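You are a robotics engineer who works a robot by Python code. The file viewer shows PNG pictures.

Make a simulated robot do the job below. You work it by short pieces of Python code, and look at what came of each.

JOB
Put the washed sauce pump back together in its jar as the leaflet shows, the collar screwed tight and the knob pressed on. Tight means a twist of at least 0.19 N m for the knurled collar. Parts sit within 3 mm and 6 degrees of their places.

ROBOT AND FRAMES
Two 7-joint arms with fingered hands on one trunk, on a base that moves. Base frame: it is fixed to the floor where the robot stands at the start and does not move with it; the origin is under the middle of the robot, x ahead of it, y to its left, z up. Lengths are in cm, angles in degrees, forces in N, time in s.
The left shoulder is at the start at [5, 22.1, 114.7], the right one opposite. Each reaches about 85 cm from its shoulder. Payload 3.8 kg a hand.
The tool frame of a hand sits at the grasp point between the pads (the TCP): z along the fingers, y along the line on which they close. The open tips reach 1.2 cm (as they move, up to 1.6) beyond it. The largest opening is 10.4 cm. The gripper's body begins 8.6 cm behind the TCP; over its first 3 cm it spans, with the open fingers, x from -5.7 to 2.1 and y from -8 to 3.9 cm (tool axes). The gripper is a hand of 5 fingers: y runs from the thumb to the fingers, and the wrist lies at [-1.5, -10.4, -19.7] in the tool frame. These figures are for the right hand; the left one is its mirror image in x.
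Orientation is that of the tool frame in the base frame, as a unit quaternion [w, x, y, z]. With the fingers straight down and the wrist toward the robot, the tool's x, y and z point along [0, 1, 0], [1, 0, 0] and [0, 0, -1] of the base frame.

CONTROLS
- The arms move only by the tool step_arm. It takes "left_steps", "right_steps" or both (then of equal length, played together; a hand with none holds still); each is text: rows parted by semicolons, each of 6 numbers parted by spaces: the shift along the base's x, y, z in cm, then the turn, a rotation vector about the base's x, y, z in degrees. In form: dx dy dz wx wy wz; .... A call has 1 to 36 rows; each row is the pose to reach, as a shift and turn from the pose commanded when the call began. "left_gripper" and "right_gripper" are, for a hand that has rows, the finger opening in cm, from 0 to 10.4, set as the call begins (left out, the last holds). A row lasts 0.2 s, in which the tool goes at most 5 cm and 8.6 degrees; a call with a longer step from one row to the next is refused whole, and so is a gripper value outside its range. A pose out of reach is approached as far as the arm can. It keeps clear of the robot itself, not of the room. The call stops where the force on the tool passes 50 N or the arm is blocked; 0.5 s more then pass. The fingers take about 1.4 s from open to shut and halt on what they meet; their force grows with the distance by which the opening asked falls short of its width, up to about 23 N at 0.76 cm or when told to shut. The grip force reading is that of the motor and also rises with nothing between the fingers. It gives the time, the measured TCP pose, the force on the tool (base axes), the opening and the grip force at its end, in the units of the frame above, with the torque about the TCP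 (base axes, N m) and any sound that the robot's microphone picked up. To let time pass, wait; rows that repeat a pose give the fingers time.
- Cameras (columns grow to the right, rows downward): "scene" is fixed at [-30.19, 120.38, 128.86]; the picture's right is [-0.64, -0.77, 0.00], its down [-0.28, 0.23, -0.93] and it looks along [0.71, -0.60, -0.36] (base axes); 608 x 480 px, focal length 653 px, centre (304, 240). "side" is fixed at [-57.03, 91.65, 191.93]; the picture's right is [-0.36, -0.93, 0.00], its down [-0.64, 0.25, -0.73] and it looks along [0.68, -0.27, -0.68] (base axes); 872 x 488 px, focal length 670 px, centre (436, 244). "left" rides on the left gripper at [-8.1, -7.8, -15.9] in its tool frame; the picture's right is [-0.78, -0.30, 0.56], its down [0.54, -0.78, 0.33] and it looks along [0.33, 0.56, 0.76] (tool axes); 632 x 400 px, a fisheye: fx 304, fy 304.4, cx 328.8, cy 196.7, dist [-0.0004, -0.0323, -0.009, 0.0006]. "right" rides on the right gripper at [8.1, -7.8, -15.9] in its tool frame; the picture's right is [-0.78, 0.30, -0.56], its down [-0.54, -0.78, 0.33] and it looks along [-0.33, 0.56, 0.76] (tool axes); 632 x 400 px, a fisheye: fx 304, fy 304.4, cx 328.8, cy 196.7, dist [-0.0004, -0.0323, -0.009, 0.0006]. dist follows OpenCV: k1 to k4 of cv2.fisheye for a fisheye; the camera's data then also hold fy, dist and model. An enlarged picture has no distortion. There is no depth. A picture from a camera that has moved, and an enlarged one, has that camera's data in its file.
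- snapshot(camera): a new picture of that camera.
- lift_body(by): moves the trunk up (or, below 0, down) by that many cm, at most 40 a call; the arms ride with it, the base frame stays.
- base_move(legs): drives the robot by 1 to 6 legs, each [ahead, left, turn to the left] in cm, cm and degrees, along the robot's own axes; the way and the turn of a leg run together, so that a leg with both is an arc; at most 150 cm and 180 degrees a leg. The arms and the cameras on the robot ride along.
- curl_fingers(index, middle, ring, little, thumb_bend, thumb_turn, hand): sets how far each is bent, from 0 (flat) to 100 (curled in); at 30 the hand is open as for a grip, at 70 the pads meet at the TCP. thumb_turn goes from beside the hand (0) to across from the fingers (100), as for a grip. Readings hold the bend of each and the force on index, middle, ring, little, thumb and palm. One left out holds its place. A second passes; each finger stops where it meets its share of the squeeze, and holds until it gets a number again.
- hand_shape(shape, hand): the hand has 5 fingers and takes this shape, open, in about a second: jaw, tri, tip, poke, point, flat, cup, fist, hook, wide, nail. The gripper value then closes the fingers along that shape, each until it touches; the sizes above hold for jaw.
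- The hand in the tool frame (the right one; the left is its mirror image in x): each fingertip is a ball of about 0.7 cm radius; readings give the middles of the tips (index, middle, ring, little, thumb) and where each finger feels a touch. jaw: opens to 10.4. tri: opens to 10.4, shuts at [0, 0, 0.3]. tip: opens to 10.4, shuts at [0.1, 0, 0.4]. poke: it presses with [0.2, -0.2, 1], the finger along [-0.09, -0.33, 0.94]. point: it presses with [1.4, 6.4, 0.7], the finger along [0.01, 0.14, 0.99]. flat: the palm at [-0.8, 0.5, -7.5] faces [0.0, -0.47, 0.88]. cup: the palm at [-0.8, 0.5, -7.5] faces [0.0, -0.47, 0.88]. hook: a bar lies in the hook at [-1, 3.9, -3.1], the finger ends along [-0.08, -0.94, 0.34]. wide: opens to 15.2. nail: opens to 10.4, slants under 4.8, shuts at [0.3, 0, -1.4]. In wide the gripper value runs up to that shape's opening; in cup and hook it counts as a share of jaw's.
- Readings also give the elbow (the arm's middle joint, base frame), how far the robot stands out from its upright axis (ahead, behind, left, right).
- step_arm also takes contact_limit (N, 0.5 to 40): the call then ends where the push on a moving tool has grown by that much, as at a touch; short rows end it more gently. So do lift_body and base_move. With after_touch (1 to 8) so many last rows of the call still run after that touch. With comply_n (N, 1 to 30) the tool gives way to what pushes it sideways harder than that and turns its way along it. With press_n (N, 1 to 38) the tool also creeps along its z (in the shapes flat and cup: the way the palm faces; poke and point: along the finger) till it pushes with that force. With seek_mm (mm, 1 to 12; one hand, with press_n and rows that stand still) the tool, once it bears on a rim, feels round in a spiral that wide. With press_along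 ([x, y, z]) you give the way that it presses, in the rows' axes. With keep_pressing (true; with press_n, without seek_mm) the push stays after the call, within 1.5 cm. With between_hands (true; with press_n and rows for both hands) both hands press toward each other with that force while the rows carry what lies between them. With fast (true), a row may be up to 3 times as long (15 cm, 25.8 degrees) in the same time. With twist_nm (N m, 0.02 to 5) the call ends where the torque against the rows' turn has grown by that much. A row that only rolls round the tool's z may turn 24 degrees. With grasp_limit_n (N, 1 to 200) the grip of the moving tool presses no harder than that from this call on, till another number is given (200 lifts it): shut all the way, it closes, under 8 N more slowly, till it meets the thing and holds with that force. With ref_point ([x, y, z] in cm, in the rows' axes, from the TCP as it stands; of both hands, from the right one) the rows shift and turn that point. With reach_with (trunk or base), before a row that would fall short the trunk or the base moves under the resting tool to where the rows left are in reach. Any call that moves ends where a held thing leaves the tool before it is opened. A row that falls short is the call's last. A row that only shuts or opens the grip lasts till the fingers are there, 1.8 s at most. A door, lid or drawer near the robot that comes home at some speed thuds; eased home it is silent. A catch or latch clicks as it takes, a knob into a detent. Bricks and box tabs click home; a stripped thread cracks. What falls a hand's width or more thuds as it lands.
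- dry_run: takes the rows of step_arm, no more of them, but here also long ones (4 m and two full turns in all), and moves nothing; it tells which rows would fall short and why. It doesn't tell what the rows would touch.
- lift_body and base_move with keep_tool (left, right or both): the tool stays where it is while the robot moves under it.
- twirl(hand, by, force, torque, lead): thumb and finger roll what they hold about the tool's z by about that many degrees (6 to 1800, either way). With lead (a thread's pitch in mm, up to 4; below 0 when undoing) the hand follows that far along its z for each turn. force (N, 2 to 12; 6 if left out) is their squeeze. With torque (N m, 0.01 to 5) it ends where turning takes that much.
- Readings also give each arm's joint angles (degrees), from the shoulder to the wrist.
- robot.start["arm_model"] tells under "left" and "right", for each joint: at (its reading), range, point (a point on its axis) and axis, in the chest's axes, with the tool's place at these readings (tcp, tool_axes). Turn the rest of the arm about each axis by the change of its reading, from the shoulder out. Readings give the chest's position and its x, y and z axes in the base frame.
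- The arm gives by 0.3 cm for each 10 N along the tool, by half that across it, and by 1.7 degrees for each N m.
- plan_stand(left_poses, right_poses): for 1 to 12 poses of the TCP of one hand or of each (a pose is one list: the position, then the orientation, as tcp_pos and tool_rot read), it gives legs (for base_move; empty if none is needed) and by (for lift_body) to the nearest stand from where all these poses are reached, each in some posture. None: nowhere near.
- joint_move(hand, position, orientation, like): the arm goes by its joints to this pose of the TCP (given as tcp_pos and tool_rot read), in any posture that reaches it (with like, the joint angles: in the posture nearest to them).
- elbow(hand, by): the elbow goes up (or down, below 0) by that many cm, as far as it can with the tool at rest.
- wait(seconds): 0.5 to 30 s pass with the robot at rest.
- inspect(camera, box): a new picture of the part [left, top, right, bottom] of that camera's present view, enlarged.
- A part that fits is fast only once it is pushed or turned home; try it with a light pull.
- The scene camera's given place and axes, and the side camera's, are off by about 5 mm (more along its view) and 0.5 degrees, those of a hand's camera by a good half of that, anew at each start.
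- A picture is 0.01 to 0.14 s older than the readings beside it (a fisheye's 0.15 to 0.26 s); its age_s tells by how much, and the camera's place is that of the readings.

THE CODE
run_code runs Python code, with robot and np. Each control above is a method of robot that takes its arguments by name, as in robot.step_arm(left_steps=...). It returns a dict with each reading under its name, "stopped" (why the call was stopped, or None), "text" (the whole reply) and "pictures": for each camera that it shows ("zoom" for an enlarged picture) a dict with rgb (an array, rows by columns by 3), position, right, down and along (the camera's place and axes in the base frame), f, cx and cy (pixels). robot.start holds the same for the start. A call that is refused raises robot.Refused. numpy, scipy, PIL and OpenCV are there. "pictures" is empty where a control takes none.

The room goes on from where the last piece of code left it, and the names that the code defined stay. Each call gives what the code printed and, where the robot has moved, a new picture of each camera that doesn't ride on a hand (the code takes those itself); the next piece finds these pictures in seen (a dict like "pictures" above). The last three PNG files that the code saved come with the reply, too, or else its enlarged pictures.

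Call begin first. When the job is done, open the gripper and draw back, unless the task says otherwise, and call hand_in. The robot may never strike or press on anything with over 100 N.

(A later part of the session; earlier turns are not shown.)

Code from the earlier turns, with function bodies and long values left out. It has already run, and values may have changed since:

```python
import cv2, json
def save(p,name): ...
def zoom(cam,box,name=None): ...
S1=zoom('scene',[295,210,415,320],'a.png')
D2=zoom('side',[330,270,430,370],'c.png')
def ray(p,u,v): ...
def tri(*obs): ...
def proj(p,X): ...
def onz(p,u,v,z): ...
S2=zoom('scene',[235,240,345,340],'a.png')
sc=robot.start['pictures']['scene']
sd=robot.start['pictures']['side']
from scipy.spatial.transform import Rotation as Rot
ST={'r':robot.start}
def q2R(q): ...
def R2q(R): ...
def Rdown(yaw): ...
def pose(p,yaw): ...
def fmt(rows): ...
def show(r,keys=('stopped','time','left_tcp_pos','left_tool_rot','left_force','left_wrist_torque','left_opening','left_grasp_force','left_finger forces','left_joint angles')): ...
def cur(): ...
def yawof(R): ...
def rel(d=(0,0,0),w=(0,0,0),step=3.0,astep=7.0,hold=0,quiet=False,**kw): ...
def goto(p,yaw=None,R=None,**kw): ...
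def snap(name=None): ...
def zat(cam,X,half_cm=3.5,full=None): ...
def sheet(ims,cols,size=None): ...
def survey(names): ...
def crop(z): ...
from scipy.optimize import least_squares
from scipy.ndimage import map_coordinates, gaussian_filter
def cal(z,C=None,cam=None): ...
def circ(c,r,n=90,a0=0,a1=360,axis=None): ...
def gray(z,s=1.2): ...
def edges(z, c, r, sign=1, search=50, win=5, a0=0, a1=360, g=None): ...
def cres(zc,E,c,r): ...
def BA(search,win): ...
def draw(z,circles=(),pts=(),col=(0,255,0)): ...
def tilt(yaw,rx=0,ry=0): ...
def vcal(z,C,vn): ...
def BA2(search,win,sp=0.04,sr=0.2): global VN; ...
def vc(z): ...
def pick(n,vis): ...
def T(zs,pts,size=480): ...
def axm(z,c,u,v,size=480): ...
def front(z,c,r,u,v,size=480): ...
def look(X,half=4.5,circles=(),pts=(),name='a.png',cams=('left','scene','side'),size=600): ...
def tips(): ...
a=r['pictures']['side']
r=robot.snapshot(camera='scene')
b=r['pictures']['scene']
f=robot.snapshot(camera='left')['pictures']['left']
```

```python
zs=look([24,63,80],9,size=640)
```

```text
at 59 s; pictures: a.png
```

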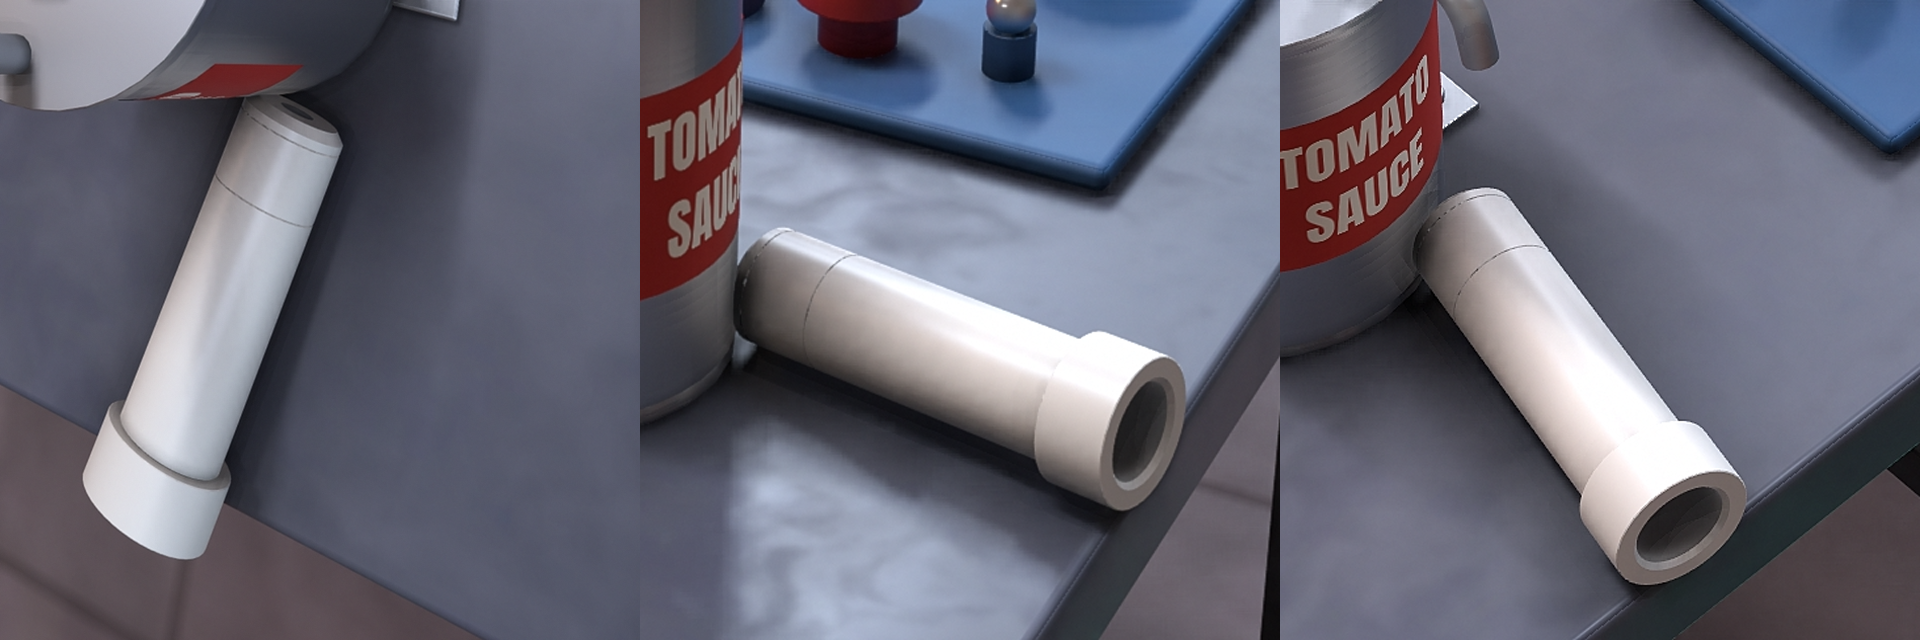

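```python
top,_=T(zs,[None,(1143,433),(1682,527)],640);bot,e=T(zs,[(293,116),(768,283),(1462,232)],640);print(top,_,bot,e,np.linalg.norm(top-bot))
def sil(zc,A,u,r,s):
    out=[]
    for sg in(1,-1):
        C=A+np.outer(s,u);v=zc['position']-C;v-=np.outer(v@u,u);d=np.linalg.norm(v,axis=1)[:,None];v/=d
        out.append((C+r*(v*r/d+sg*np.cross(u,v)*np.sqrt(1-(r/d)**2)),C))
    return out
def siledges(z,A,u,r,s0,s1,win):
    zc=cal(z);g=gaussian_filter(z['rgb'].astype(float),(1,1,0));E=[]
    for P,C in sil(zc,A,u,r,np.linspace(s0,s1,25)):
        uv=proj(zc,P);t=uv[-1]-uv[0];n=np.array([t[1],-t[0]])/np.linalg.norm(t)
        k=np.arange(-win,win+.01,.25);Q=uv[:,None]+k[None,:,None]*n
        S=lambda P:np.stack([map_coordinates(g[...,c],[P[...,1],P[...,0]],order=1,mode='nearest') for c in range(3)],-1)
        s=np.linalg.norm(S(Q+n)-S(Q-n),axis=-1);j=s.argmax(1);ok=(s.max(1)>6)&(j>0)&(j<len(k)-1)
        E.append(Q[np.arange(len(uv)),j][ok])
    return np.vstack(E)
def rays(zc,E):
    d=((E[:,0]-zc['cx'])/zc['f'])[:,None]*zc['right']+((E[:,1]-zc['cy'])/zc['f'])[:,None]*zc['down']+zc['along']
    return zc['position'],d/np.linalg.norm(d,axis=1)[:,None]
def fitcyl(zs,A,u,segs,wins=(14,7,4),wts=None,fixdir=False,verbose=True):
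    A=np.array(A,float);u=np.array(u,float)/np.linalg.norm(u)
    for win in wins:
        e1=np.cross(u,[0.3,0.9,0.1]);e1/=np.linalg.norm(e1);e2=np.cross(u,e1)
        D=[(i,r,rays(cal(z),siledges(z,A,u,r,s0,s1,win))) for i,z in enumerate(zs) for (r,s0,s1) in (segs[i] if isinstance(segs,dict) else segs)]
        def mod(x):
            uu=u+(0 if fixdir else 1)*(x[2]*e1+x[3]*e2);return A+x[0]*e1+x[1]*e2,uu/np.linalg.norm(uu)
        def f(x,split=False):
            a,uu=mod(x);out=[]
            for i,r,(o,d) in D:
                n=np.cross(d,uu);n/=np.linalg.norm(n,axis=1)[:,None];out.append((np.abs(n@(a-o))-r)*(1 if split or wts is None else wts[i]))
            return out if split else np.concatenate(out+[x*1e-3])
        s=least_squares(f,np.zeros(4),loss='cauchy',f_scale=0.02 if win<6 else 0.06);res=f(s.x,True);A,u=mod(s.x)
    if verbose: print('A',A.round(3),'u',u.round(4),[(len(e),round(float(np.median(np.abs(e))),3)) for e in res])
    return A,u
def drawcyl(z,A,u,segs):
    im=z['rgb'].copy();zc=cal(z)
    for r,s0,s1 in segs:
        P=[p for p,_ in sil(zc,A,u,r,np.linspace(s0,s1,int(abs(s1-s0)*4)+2))]+[circ(A+s*u,r,48,axis=u if u[2]>0 else -u) if abs(u[2])>0.9 else A+s*u+r*(np.outer(np.cos(np.arange(48)/48*2*np.pi),np.cross(u,[0,0,1])/np.linalg.norm(np.cross(u,[0,0,1])))+np.outer(np.sin(np.arange(48)/48*2*np.pi),np.cross(u,np.cross(u,[0,0,1]))/np.linalg.norm(np.cross(u,[0,0,1])))) for s in (s0,s1)]
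        for q in proj(zc,np.vstack(P)):
            if abs(q).max()<5000: cv2.circle(im,(int(round(q[0]*16)),int(round(q[1]*16))),12,(0,255,0),-1,cv2.LINE_AA,4)
    return im
def showcyl(zs,A,u,segs,name='a.png',size=640):
    save(sheet([cv2.resize(drawcyl(z,A,u,segs),(size,size),interpolation=cv2.INTER_CUBIC) for z in zs],3),name)
A,u=fitcyl(zs,top,bot-top,[(1.635,3,12),(2.05,0.2,1.8)])
showcyl(zs,A,u,[(1.635,2,13),(2.05,0,2)])
print(np.degrees(np.arctan2(u[1],u[0])),np.degrees(np.arcsin(u[2])))
print('spout tip',tri((cal(S1,cam='scene'),311,305),(cal(D2,cam='side'),563,243)),'foot',tri((cal(S2,cam='scene'),427,214),(cal(D2,cam='side'),469,197)),'bend',tri((cal(S2,cam='scene'),462,91),(cal(D2,cam='side'),480,142)))
print('jar foot plate',tri((cal(sc,cam='scene'),265,384),(cal(sd,cam='side'),354,355)))
```

```text
[16.97 63.71 80.2 ] [0.01, 0.01] [28.91 65.89 79.83] [0.05, 0.01, 0.04] 12.143018570355562
A [16.965 63.747 80.251] u [ 0.9838  0.1754 -0.0374] [(49, 0.019), (50, 0.007), (50, 0.017), (49, 0.01), (50, 0.026), (50, 0.008)]
10.107344728100438 -2.1428904503041113
spout tip (array([23.47, 66.73, 93.69]), [0.01, 0.01]) foot (array([28.76, 69.  , 91.76]), [0.03, 0.03]) bend (array([27.99, 68.54, 95.61]), [0.04, 0.04])
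jar foot plate (array([30.59, 76.31, 78.57]), [0.04, 0.04])
at 59 s; pictures: a.png
```

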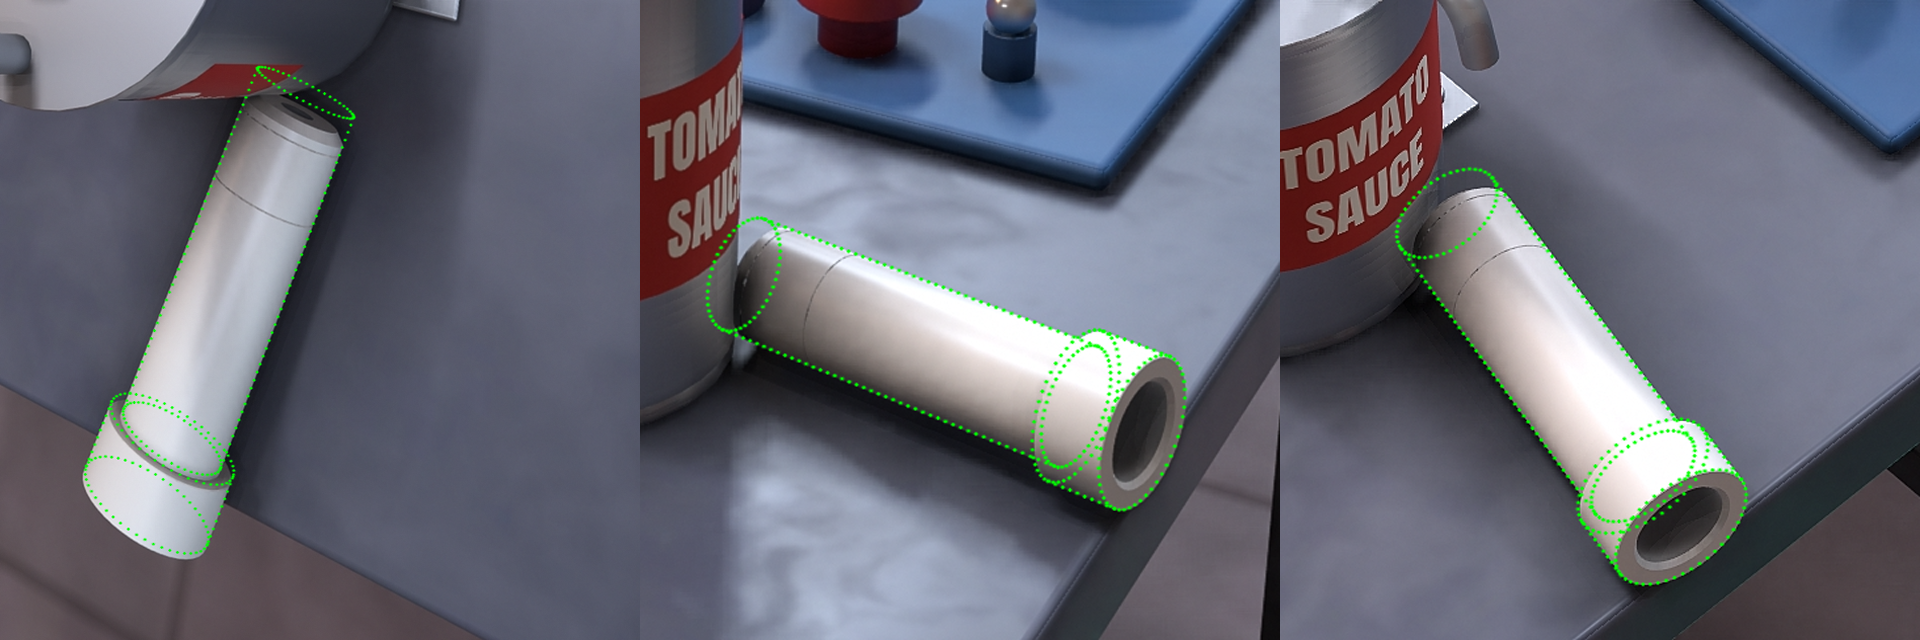

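```python
BA_,BU=A.copy(),u.copy()
def Rgrip(u,n,th):
    u=np.array(u,float);u/=np.linalg.norm(u);n=np.array(n,float);n=n-(n@u)*u;n/=np.linalg.norm(n);t=np.radians(th)
    z=np.cos(t)*n+np.sin(t)*u;x=-np.cos(t)*u+np.sin(t)*n;return Rot.from_matrix(np.array([x,np.cross(z,x),z]).T)
Rp=Rgrip(BU,[0,0,-1],15);zp=Rp.as_matrix()[:,2];Pp=BA_+3.6*BU+0.1*zp
def az(a): return np.array([np.cos(np.radians(a)),np.sin(np.radians(a)),0])
Ri=Rgrip([0,0,-1],az(145),15)
def dry(wps):
    p0,R0=cur();rows=[list(np.array(p)-p0)+list((R_*R0.inv()).as_rotvec(degrees=True)) for p,R_ in wps]
    print(robot.dry_run(left_steps=fmt(rows))['text'])
print(Pp,Rp.as_matrix().round(2))
wp=[([24,55,100],Rdown(70)),([18,58,92],Rp),(Pp-7*zp,Rp),(Pp,Rp),(Pp+[0,-6,2],Rp),([27,58,92],Rp),([30,58,102],Rgrip(az(-10)*0.7+[0,0,-.7],-az(-10)*0.7+[0,0,-.7],15)),([34,60,105],Ri),([32.8,70.5,104],Ri),([32.8,70.5,94.6],Ri)]
dry(wp)
for p,R_ in wp[-2:]: print('wrist',(np.array(p)+R_.apply([1.5,-10.4,-19.7])).round(1),'cam',(np.array(p)+R_.apply([-8.1,-7.8,-15.9])).round(1))
```

```text
[20.52832183 64.3826731  80.01918595] [[-0.96 -0.18  0.22]
 [-0.17  0.98  0.04]
 [-0.22  0.   -0.97]]
left hand would fall short: row 1, 2, 3, 7, 8, 9 (row 1: joint 4 at its end (1 is at the shoulder); short by 4.2 cm and 3.0 degrees; another posture of the arm reaches the last pose; with reach_with the robot looks for a place from which the rows are in reach)
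left fingertips at the last pose, as now bent (base frame): [[32.6, 70.6, 93.8], [32.3, 70.8, 95.5], [36.4, 66.8, 98.7], [36.6, 66.6, 99.9], [32.3, 70.2, 94.6]]
wrist [ 42.1  51.3 110.5] cam [ 42.6  54.1 100.3]
wrist [ 42.1  51.3 101.1] cam [42.6 54.1 90.9]
at 59 s; pictures: scene, side
```

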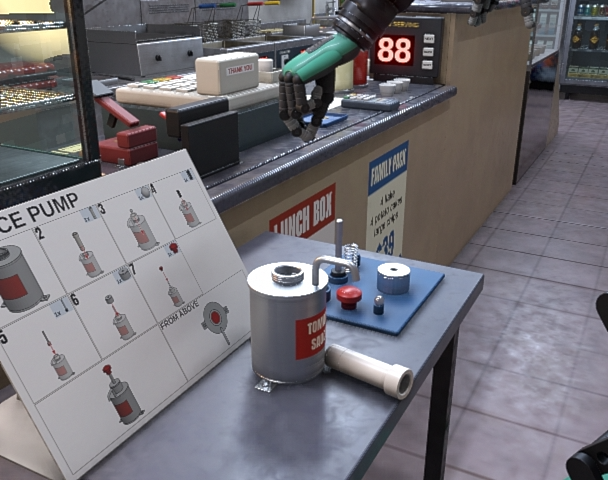

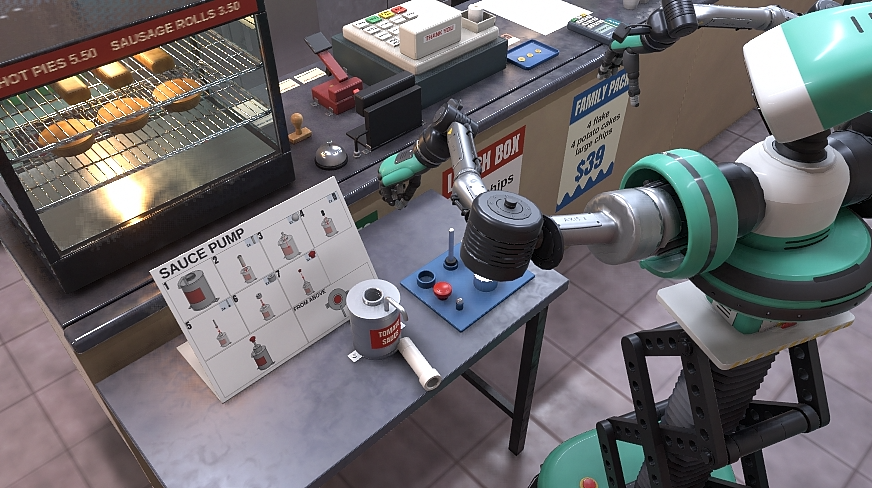

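```python
AM=robot.start['arm_model']['left'];AT=np.array(AM['at']);AP=np.array(AM['point']);AX=np.array(AM['axis']);AX=AX/np.linalg.norm(AX,axis=1)[:,None];RG=np.array(AM['range'])
def orth(M): U,_,Vt=np.linalg.svd(M);return U@Vt
TA=orth(np.array(AM['tool_axes']).T)
def rodr(a,t):
    K=np.array([[0,-a[2],a[1]],[a[2],0,-a[0]],[-a[1],a[0],0]]);return np.eye(3)+np.sin(t)*K+(1-np.cos(t))*K@K
def chest(): r=ST['r'];return np.array(r['chest position']),orth(np.array(r['chest axes']).T)
def fk(q,ch=None):
    t,M=ch or chest();pts=[];axs=[]
    for i in range(7):
        pts.append(t+M@AP[i]);axs.append(M@AX[i]);Q=rodr(AX[i],np.radians(q[i]-AT[i]));t=t+M@(AP[i]-Q@AP[i]);M=M@Q
    return t+M@np.array(AM['tcp']),M@TA,np.array(pts),np.array(axs)
q=np.array(ST['r']['left_joint angles']);print(fk(q)[0],cur()[0],fk(q)[2][3],ST['r']['left_elbow'],chest()[0])
def ik(p,R_,q0,ch=None,it=60):
    q=np.array(q0,float);Rm=R_.as_matrix();mid=RG.mean(1);hw=(RG[:,1]-RG[:,0])/2
    for k in range(it):
        t,M,pts,axs=fk(q,ch);e=np.r_[np.array(p)-t,20*Rot.from_matrix(Rm@M.T).as_rotvec()]
        J=np.vstack([np.cross(axs,t-pts).T,20*axs.T]);Ji=J.T@np.linalg.inv(J@J.T+1.0*np.eye(6))
        s=(q-mid)/hw;g=-np.sign(s)*np.abs(s)**7*0.3*(k<it-10)
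        dq=np.degrees(Ji@e+(np.eye(7)-np.linalg.pinv(J)@J)@g);dq*=min(1,15/(np.abs(dq).max()+1e-9));q=np.clip(q+dq,RG[:,0],RG[:,1])
    return q,np.linalg.norm(e),np.minimum(q-RG[:,0],RG[:,1]-q).min(),pts[3]
def path(wps,q0,ch=None):
    q=q0
    for p,R_ in wps:
        q,e,m,el=ik(p,R_,q,ch);print(np.round(p,1),q.round(0),'err %.2f margin %.0f'%(e,m),'elbow',el.round(0))
path(wp,q)
for d in ([-10,0,0],[-10,-8,0],[-10,0,8],[0,-10,0]):
    print(d);c=chest();path(wp,q,(c[0]+d,c[1]))
```

```text
[ 39.49189625  61.65673066 108.74723194] [ 39.6   61.83 108.78] [  0.69121742  60.43099119 132.44327682] [0.57, 60.95, 132.45] [ -1.56   9.9  125.51]
[ 24  55 100] [ 53. 124. -73. 144.  48. -74. 114.] err 4.97 margin 0 elbow [ -8.  58. 135.]
[18 58 92] [  73.  124. -114.  144.   23.  -79.  147.] err 2.44 margin 0 elbow [-11.  58. 129.]
[19.  64.1 86.8] [  71.  117. -117.  131.   22.  -68.  148.] err 0.00 margin 13 elbow [ -8.  59. 128.]
[20.5 64.4 80. ] [  55.  100. -112.  119.   19.  -63.  164.] err 0.00 margin 8 elbow [ -0.  61. 126.]
[20.5 58.4 82. ] [  54.   99. -110.  129.   19.  -74.  167.] err 0.00 margin 5 elbow [  0.  61. 126.]
[27 58 92] [ 67. 105. -98. 135.  36. -85. 150.] err 0.00 margin 9 elbow [ -2.  61. 127.]
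[ 30  58 102] [  91.   86.  -98.  117.   58. -115.   96.] err 2.29 margin 0 elbow [  8.  61. 125.]
[ 34  60 105] [ 119.   51. -147.  101.   61. -115.   68.] err 2.84 margin 0 elbow [ 21.  54. 132.]
[ 32.8  70.5 104. ] [  89.   74. -110.   94.   26. -115.   44.] err 1.72 margin 0 elbow [ 13.  59. 124.]
[32.8 70.5 94.6] [  74.   66. -107.   83.   28. -111.   54.] err 0.00 margin 4 elbow [ 16.  58. 120.]
[-10, 0, 0]
[ 24  55 100] [ 25. 106. -39. 133.  54. -81. 115.] err 0.00 margin 11 elbow [ -8.  61. 132.]
[18 58 92] [ 49. 103. -81. 134.  39. -83. 152.] err 0.00 margin 10 elbow [-10.  61. 128.]
[19.  64.1 86.8] [ 54.  99. -92. 119.  35. -72. 149.] err 0.00 margin 23 elbow [ -9.  61. 126.]
[20.5 64.4 80. ] [ 35.  88. -80. 107.  31. -68. 154.] err 0.00 margin 18 elbow [ -5.  61. 122.]
[20.5 58.4 82. ] [ 23.  87. -65. 117.  30. -79. 157.] err 0.00 margin 15 elbow [ -5.  61. 122.]
[27 58 92] [ 31.  87. -53. 118.  41. -90. 144.] err 0.00 margin 25 elbow [ -4.  61. 123.]
[ 30  58 102] [ 108.   66. -118.   94.   65. -111.   94.] err 0.00 margin 4 elbow [  7.  58. 128.]
[ 34  60 105] [ 102.   41. -132.   73.   54. -115.   52.] err 0.63 margin 0 elbow [ 16.  50. 127.]
[ 32.8  70.5 104. ] [  88.   54. -109.   66.   30. -110.   39.] err 0.00 margin 5 elbow [ 12.  54. 123.]
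[32.8 70.5 94.6] [  72.   46. -100.   51.   26. -103.   43.] err 0.00 margin 12 elbow [ 13.  51. 117.]
[-10, -8, 0]
[ 24  55 100] [ 34. 111. -52. 123.  55. -69. 104.] err 0.00 margin 21 elbow [-10.  52. 133.]
[18 58 92] [ 56. 108. -88. 124.  40. -72. 141.] err 0.00 margin 20 elbow [-13.  53. 129.]
[19.  64.1 86.8] [ 55. 102. -93. 107.  38. -61. 139.] err 0.00 margin 33 elbow [-10.  53. 127.]
[20.5 64.4 80. ] [ 39.  90. -84.  95.  35. -56. 146.] err 0.00 margin 26 elbow [ -6.  53. 123.]
[20.5 58.4 82. ] [ 38.  92. -81. 108.  33. -66. 151.] err 0.00 margin 21 elbow [ -6.  53. 124.]
[27 58 92] [ 47.  93. -70. 109.  44. -78. 136.] err 0.00 margin 35 elbow [ -6.  53. 125.]
[ 30  58 102] [  97.   71. -104.   85.   55. -108.   80.] err 0.00 margin 7 elbow [  4.  51. 125.]
[ 34  60 105] [  91.   51. -114.   66.   34. -112.   40.] err 0.00 margin 3 elbow [ 13.  45. 124.]
[ 32.8  70.5 104. ] [ 78.  55. -94.  51.  19. -98.  29.] err 0.00 margin 17 elbow [ 11.  46. 120.]
[32.8 70.5 94.6] [ 65.  41. -84.  28.  13. -87.  33.] err 0.00 margin 26 elbow [ 14.  41. 114.]
[-10, 0, 8]
[ 24  55 100] [ 24.  95. -50. 127.  40. -80. 119.] err 0.00 margin 17 elbow [ -6.  61. 134.]
[18 58 92] [ 26.  93. -70. 124.  30. -78. 160.] err 0.00 margin 12 elbow [ -6.  61. 132.]
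[19.  64.1 86.8] [ 16.  88. -64. 108.  28. -67. 157.] err 0.00 margin 15 elbow [ -5.  61. 130.]
[20.5 64.4 80. ] [-19.  57. -13.  93.  10. -70. 134.] err 0.00 margin 38 elbow [-11.  56. 117.]
[20.5 58.4 82. ] [-21.  27.   7. 103. -11. -79. 111.] err 0.00 margin 36 elbow [-15.  46. 109.]
[27 58 92] [ -5.  12.  17. 109. -22. -91.  87.] err 0.00 margin 24 elbow [ -8.  39. 105.]
[ 30  58 102] [ 36.  -9.  34.  89. -72. -96.  22.] err 0.00 margin 14 elbow [ 10.  29. 110.]
[ 34  60 105] [ 38.  -3.  21.  63. -93. -91.   4.] err 0.00 margin 20 elbow [ 12.  32. 111.]
[ 32.8  70.5 104. ] [ 41.   7.  28.  54. -90. -81.   6.] err 0.00 margin 30 elbow [ 13.  37. 113.]
[32.8 70.5 94.6] [ 53.  15.  22.  14. -89. -80.  33.] err 0.00 margin 12 elbow [ 15.  41. 118.]
[0, -10, 0]
[ 24  55 100] [ 56. 128. -79. 135.  51. -61.  99.] err 0.00 margin 9 elbow [-10.  47. 135.]
[18 58 92] [  70.  128. -107.  132.   31.  -63.  135.] err 0.00 margin 12 elbow [-12.  47. 131.]
[19.  64.1 86.8] [  69.  117. -112.  114.   30.  -53.  137.] err 0.00 margin 30 elbow [ -8.  49. 129.]
[20.5 64.4 80. ] [  57.  102. -111.  103.   25.  -48.  153.] err 0.00 margin 19 elbow [ -1.  51. 127.]
[20.5 58.4 82. ] [  62.  106. -114.  116.   23.  -59.  155.] err 0.00 margin 17 elbow [ -3.  51. 127.]
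[27 58 92] [ 68. 111. -98. 122.  39. -70. 136.] err 0.00 margin 22 elbow [ -5.  50. 128.]
[ 30  58 102] [  60.   92.  -67.  106.   51. -109.   81.] err 0.00 margin 6 elbow [  5.  51. 125.]
[ 34  60 105] [  87.   73. -106.   93.   25. -115.   42.] err 2.34 margin 0 elbow [ 14.  49. 123.]
[ 32.8  70.5 104. ] [  74.   77.  -92.   80.   18. -104.   34.] err 0.00 margin 11 elbow [ 11.  50. 122.]
[32.8 70.5 94.6] [ 61.  68. -89.  67.  19. -97.  43.] err 0.00 margin 18 elbow [ 14.  48. 118.]
at 59 s; pictures: none, as the robot has not moved
```

```python
r=robot.base_move(legs=[[-10,-5,0]],contact_limit=15);show(r);print(r['robot x, y, heading'],r['chest position'])
def Rsw(beta,phi):  # barrel pointing beta below the horizon, hand heading phi once upright
    h=az(phi+180);b=np.radians(beta);return Rgrip(h*np.cos(b)+np.array([0,0,-np.sin(b)]),-h*np.sin(b)+np.array([0,0,-np.cos(b)]),15)
wp=[([26,56,100],Rdown(70)),([20,58,92],Rp),(Pp-7*zp,Rp),(Pp,Rp),(Pp+[0,-6,2],Rp),([27,58,90],Rsw(5,175)),([29,58,97],Rsw(30,160)),([31,58,101],Rsw(60,150)),([34,60,103],Rsw(90,142)),([32.8,70.5,103],Rsw(90,142)),([32.8,70.5,94.6],Rsw(90,142))]
path(wp,ST['r']['left_joint angles']);dry(wp)
```

```text
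stopped=None | time=62.4 | tcp_pos=[29.55, 56.63, 108.97] | tool_rot=[0.004, 0.272, 0.962, -0.003] | force=[1.1, -0.1, -0.3] | wrist_torque=[0.01, 0.0, 0.01] | opening=0.01 | grasp_force=14.6 | finger forces=[0.0, 0.0, 0.0, 0.0, 0.0, 0.0] | joint angles=[35.6, 107.0, -35.7, 117.4, 65.2, -74.7, 83.1]
[-9.75, 4.6, 0.0] [-11.55, 4.96, 125.62]
[ 26  56 100] [ 28. 106. -44. 122.  55. -74. 106.] err 0.00 margin 22 elbow [ -8.  56. 132.]
[20 58 92] [ 48. 103. -78. 125.  41. -77. 145.] err 0.00 margin 19 elbow [-10.  56. 129.]
[19.  64.1 86.8] [ 53. 101. -91. 112.  37. -65. 144.] err 0.00 margin 28 elbow [-10.  56. 127.]
[20.5 64.4 80. ] [ 38.  90. -83. 100.  33. -60. 149.] err 0.00 margin 23 elbow [ -5.  56. 123.]
[20.5 58.4 82. ] [ 34.  90. -77. 112.  32. -70. 154.] err 0.00 margin 18 elbow [ -6.  56. 123.]
[27 58 90] [ 41.  94. -69. 113.  39. -70. 128.] err 0.00 margin 31 elbow [ -6.  56. 125.]
[29 58 97] [ 56.  84. -66. 105.  46. -94.  88.] err 0.00 margin 21 elbow [ -2.  56. 123.]
[ 31  58 101] [  96.   66. -109.   90.   47. -108.   67.] err 0.00 margin 7 elbow [  7.  53. 125.]
[ 34  60 103] [  92.   49. -117.   71.   37. -113.   45.] err 0.00 margin 2 elbow [ 13.  47. 124.]
[ 32.8  70.5 103. ] [  79.   57.  -98.   61.   21. -102.   33.] err 0.00 margin 13 elbow [ 10.  50. 121.]
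[32.8 70.5 94.6] [ 66.  48. -90.  46.  17. -95.  38.] err 0.00 margin 20 elbow [ 12.  47. 116.]
every row is in reach
left fingertips at the last pose, as now bent (base frame): [[32.9, 70.9, 93.6], [32.4, 71.0, 95.4], [37.0, 66.7, 98.6], [37.0, 66.6, 99.9], [32.5, 70.5, 94.5]]
at 62 s; pictures: scene, side
```

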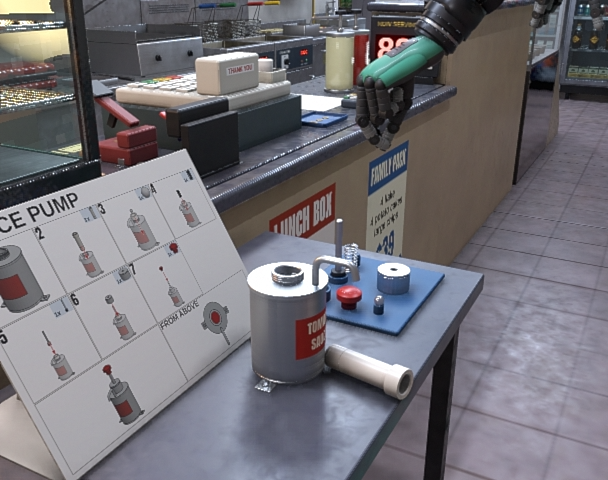

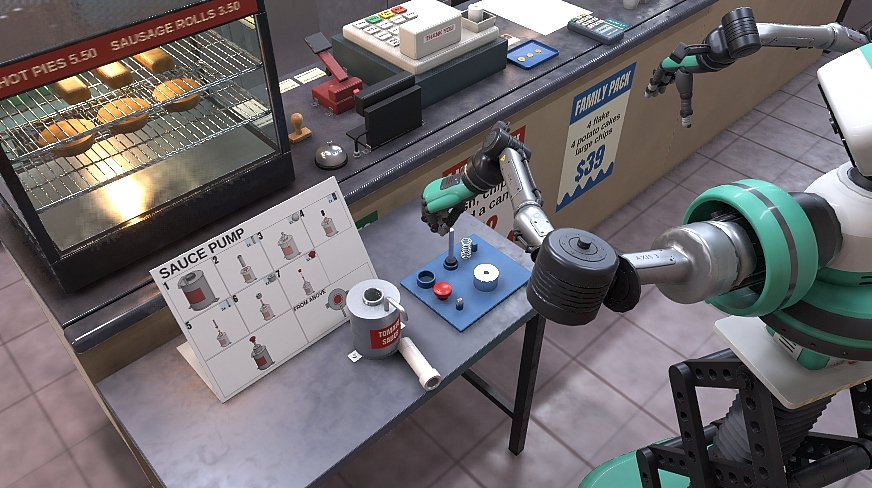

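```python
goto([26,56,100],70,left_gripper=6.2,step=2)
goto([20,57,92],R=Rp,step=2,astep=5)
goto(Pp-6*zp,R=Rp,step=1.5,contact_limit=5,hold=2)
print(tips())
zs=look(Pp+[1,0,2],9,size=640)
A,u=fitcyl(zs[:1]+zs[1:2],BA_,BU,[(1.635,3,11),(2.05,0.2,1.8)])
showcyl(zs,BA_,BU,[(1.635,2,12.2),(2.05,0,2)])
```

```text
stopped=None | time=63.9 | tcp_pos=[25.87, 56.08, 99.75] | tool_rot=[-0.001, 0.176, 0.984, -0.002] | force=[0.4, 0.4, -0.9] | wrist_torque=[0.01, 0.03, -0.03] | opening=6.08 | grasp_force=0.0 | finger forces=[0.0, 0.0, 0.0, 0.1, 0.0, 0.0] | joint angles=[30.2, 105.9, -45.8, 122.6, 54.5, -73.9, 105.2]
stopped=None | time=65.6 | tcp_pos=[20.14, 57.13, 92.1] | tool_rot=[0.111, -0.092, 0.99, 0.011] | force=[0.0, -0.6, 0.3] | wrist_torque=[0.03, 0.01, -0.01] | opening=6.08 | grasp_force=0.0 | finger forces=[0.0, 0.0, 0.1, 0.0, 0.0, 0.0] | joint angles=[26.5, 104.6, -59.2, 126.1, 43.5, -75.5, 150.2]
stopped=None | time=69.9 | tcp_pos=[19.27, 63.98, 85.96] | tool_rot=[0.109, -0.086, 0.99, 0.01] | force=[0.2, -1.1, 0.3] | wrist_torque=[0.02, 0.02, -0.01] | opening=6.08 | grasp_force=0.1 | finger forces=[0.0, 0.0, 0.0, 0.0, 0.0, 0.1] | joint angles=[22.2, 100.7, -65.0, 111.0, 38.1, -61.3, 148.6]
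[[19.54 67.95 85.79]
 [17.76 67.59 85.4 ]
 [15.8  62.69 90.73]
 [14.7  62.2  91.26]
 [19.95 60.12 85.73]]
A [16.956 63.804 80.285] u [ 0.984   0.1738 -0.0389] [(50, 0.019), (37, 0.005), (46, 0.019), (49, 0.007)]
at 70 s; pictures: scene, side, a.png
```

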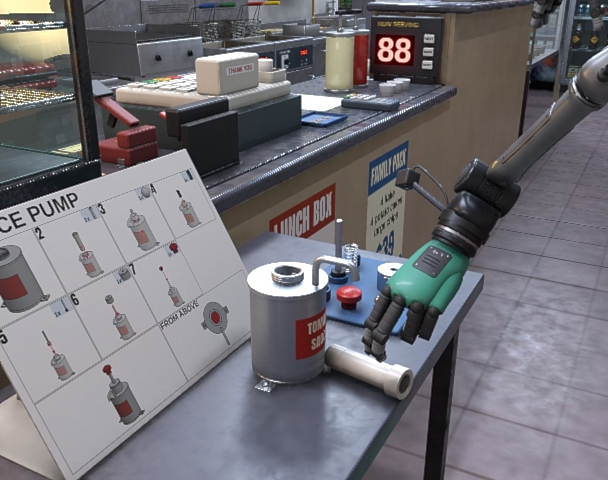

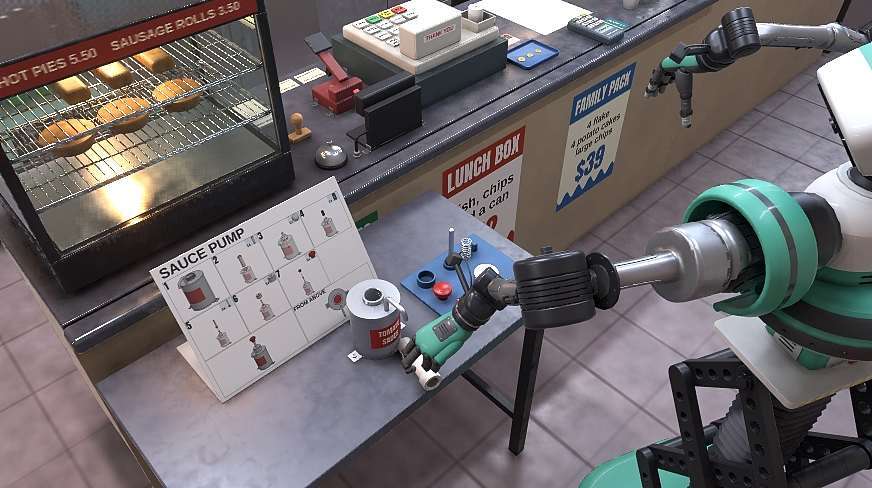

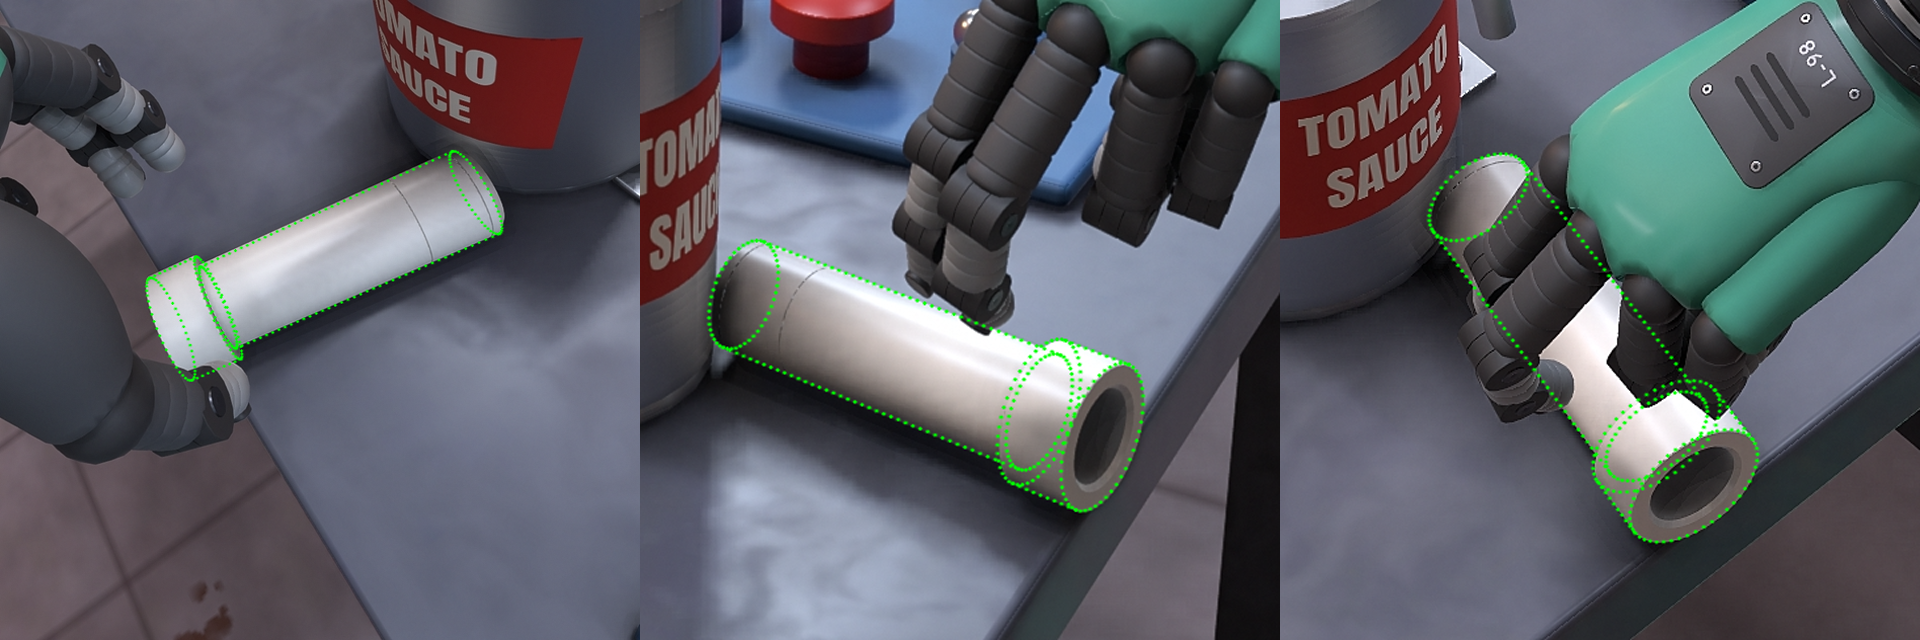

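```python
CMD={'p':None,'R':None}
def rel(d=(0,0,0),w=(0,0,0),step=2.0,astep=5.0,hold=2,quiet=False,**kw):
    d=np.array(d,float);w=np.array(w,float)
    n=max(1,int(np.ceil(np.linalg.norm(d)/step)),int(np.ceil(np.linalg.norm(w)/astep)))
    fr=[(i+1)/n for i in range(n)]
    if n>=4 and n+hold+3<=36 and 'contact_limit' not in kw and 'twist_nm' not in kw:
        v=np.r_[0.25,0.6,np.ones(n-1),0.6,0.25];fr=np.cumsum(v)/v.sum()
    rows=[list(d*a)+list(w*a) for a in fr];rows+=[rows[-1]]*hold
    r=robot.step_arm(left_steps=fmt(rows),**kw);ST['r']=r
    p,R_=cur()
    if r['stopped'] or CMD['p'] is None or any(k in kw for k in('press_n','comply_n','after_touch')): CMD.update(p=p,R=R_,n=1)
    else:
        CMD['p']=CMD['p']+d;CMD['R']=Rot.from_rotvec(w,degrees=True)*CMD['R']
        if np.linalg.norm(r['left_force'])<2.5:
            CMD['n']=min(CMD['n']+1,3);a=1/CMD['n'] if np.linalg.norm(p-CMD['p'])<0.35 else 1
            CMD['p']=CMD['p']+a*(p-CMD['p']);CMD['R']=Rot.from_rotvec(a*(R_*CMD['R'].inv()).as_rotvec())*CMD['R']
    if not quiet: show2(r)
    return r
def show2(r):
    ST['r']=r;R_=q2R(r['left_tool_rot'])
    print('t=%.1f'%r['time'],('STOP '+r['stopped']) if r['stopped'] else '','p',r['left_tcp_pos'],'yaw %.1f'%yawof(R_),'z',R_.as_matrix()[:,2].round(3).tolist(),'F',r.get('left_mean force',r['left_force']),'T',r['left_wrist_torque'],'op',r['left_opening'],'g',r['left_grasp_force'],r['left_finger forces'],*[ (k,r[k]) for k in r if 'sound' in k or 'heard' in k])
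def goto(p,yaw=None,R=None,**kw):
    p0,R0=(CMD['p'],CMD['R']) if CMD['p'] is not None else cur()
    if R is None: R=Rdown(yaw) if yaw is not None else None
    w=(R*R0.inv()).as_rotvec(degrees=True) if R is not None else np.zeros(3)
    return rel(np.array(p,float)-p0,w,**kw)
def sync(): p,R_=cur();CMD.update(p=p,R=R_,n=1)
sync()
Pp=BA_+np.array([0,0.02,0])+3.75*BU+0.1*zp
goto(Pp-3*zp,R=Rp,step=1,contact_limit=3)
goto(Pp,R=Rp,step=0.4,contact_limit=3)
print(Pp,tips())
zs=look(Pp+[1,0,1],7,size=640,pts=tips()[[0,1,4]])
```

```text
t=71.9  p [19.98, 64.45, 82.9] yaw 99.9 z [0.228, 0.04, -0.973] F [-0.06, -0.21, -0.46] T [-0.04, -0.02, 0.03] op 6.08 g 0.0 [0.0, 0.0, 0.0, 0.0, 0.0, 0.0]
t=74.1  p [20.56, 64.44, 80.01] yaw 99.9 z [0.214, 0.037, -0.976] F [0.02, 0.04, 0.41] T [0.01, 0.03, 0.02] op 6.08 g 0.1 [0.0, 0.0, 0.1, 0.0, 0.0, 0.1]
[20.67589066 64.42897863 80.01357719] [[20.83 68.41 79.83]
 [19.05 68.05 79.44]
 [17.09 63.16 84.78]
 [15.99 62.67 85.31]
 [21.23 60.58 79.79]]
at 74 s; pictures: scene, side, a.png
```

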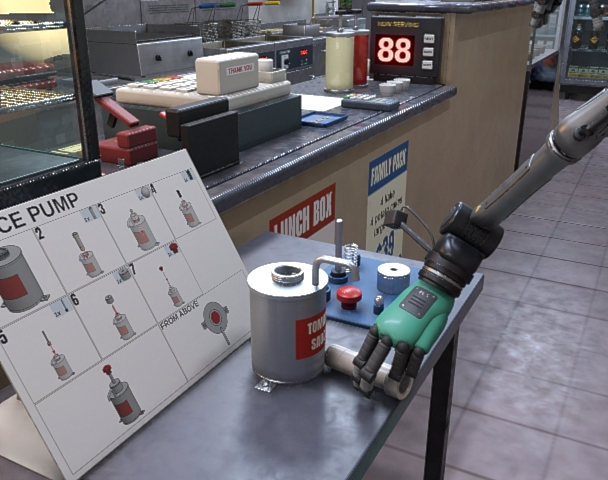

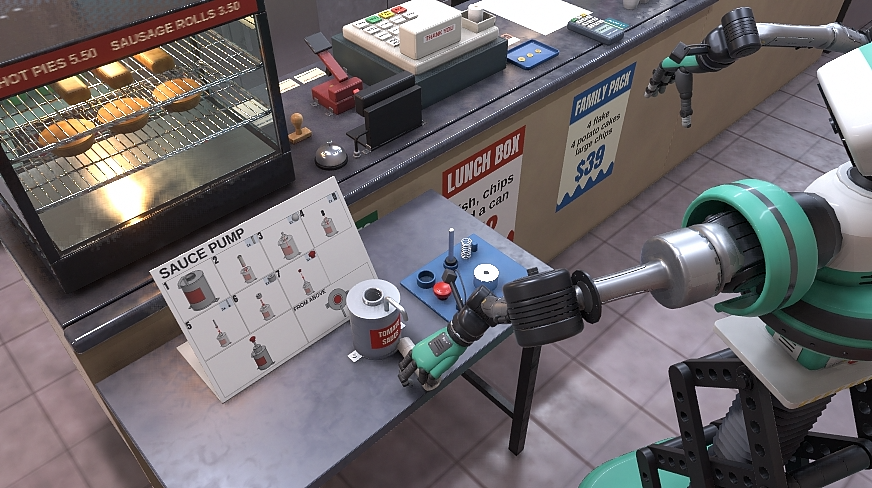

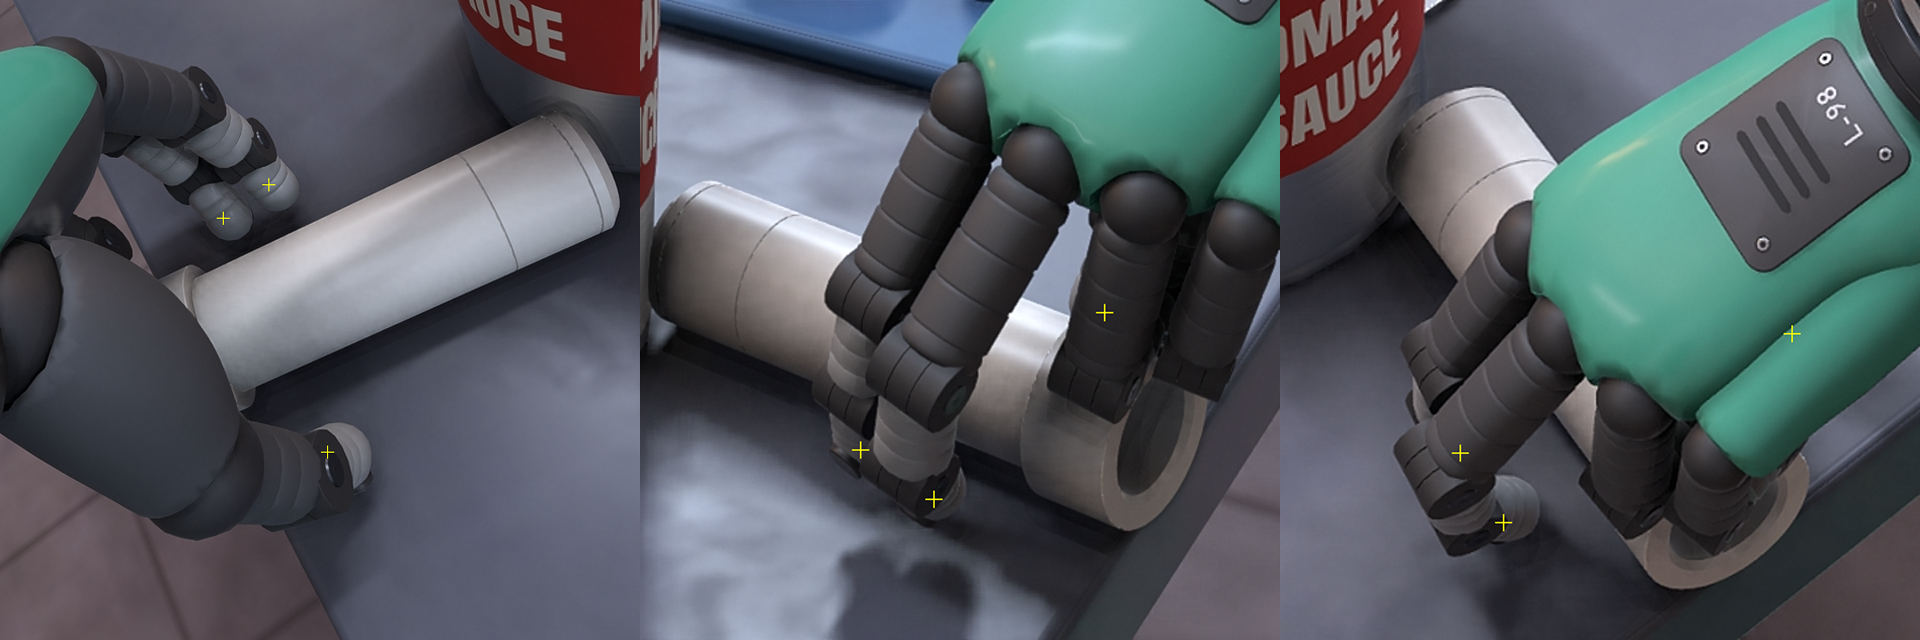

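```python
def grip(): r=ST['r'];print('tips',r['left_fingertips'],'touch',r.get('left_touch'),'bend',r['left_bend'])
goto(Pp,R=Rp)
rel(left_gripper=4.2)
rel(left_gripper=0,grasp_limit_n=8,hold=5);grip()
r=robot.wait(seconds=2);show2(r);grip()
zs=look(Pp+[1,0,1],7,size=640,pts=tips()[[0,1,4]])
```

```text
t=74.8  p [20.55, 64.46, 80.02] yaw 99.9 z [0.214, 0.037, -0.976] F [0.02, -0.41, 0.12] T [-0.01, 0.0, 0.0] op 6.08 g 0.1 [0.0, 0.0, 0.0, 0.0, 0.0, 0.0]
t=76.3  p [20.63, 64.31, 79.96] yaw 99.9 z [0.214, 0.037, -0.976] F [0.15, 0.36, 0.12] T [0.0, 0.02, -0.03] op 4.03 g 0.1 [0.1, 0.0, 0.0, 0.0, 0.0, 0.0]
t=78.3  p [20.71, 64.37, 80.03] yaw 99.9 z [0.214, 0.037, -0.976] F [-0.02, -0.01, 0.11] T [0.01, 0.03, -0.03] op 2.75 g 7.9 [3.6, 3.8, 0.0, 0.0, 7.3, 0.1]
tips [[-0.85, 2.08, 0.39], [0.87, 2.02, 0.34], [2.54, -0.55, -6.42], [3.53, -0.57, -6.88], [-0.05, -2.08, 0.33]] touch [[-0.93, 1.58, 0.28], [0.91, 1.47, 0.35], None, None, [-0.08, -1.64, 0.18]] bend [59.0, 60.0, 100.0, 100.0, 59.0, 100.0]
t=80.3  p [20.71, 64.37, 80.03] yaw 99.9 z [0.214, 0.037, -0.976] F [0.22, -0.03, 0.08] T [-0.02, -0.01, -0.01] op 2.75 g 8.0 [3.6, 3.8, 0.0, 0.0, 7.3, 0.0]
tips [[-0.85, 2.08, 0.39], [0.87, 2.02, 0.34], [2.5, -0.43, -6.52], [3.69, -0.52, -7.02], [-0.05, -2.08, 0.33]] touch [[-0.93, 1.61, 0.37], [0.85, 1.5, 0.33], None, None, [-0.09, -1.6, 0.17]] bend [59.0, 60.0, 100.0, 100.0, 59.0, 100.0]
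at 80 s; pictures: scene, side, a.png
```

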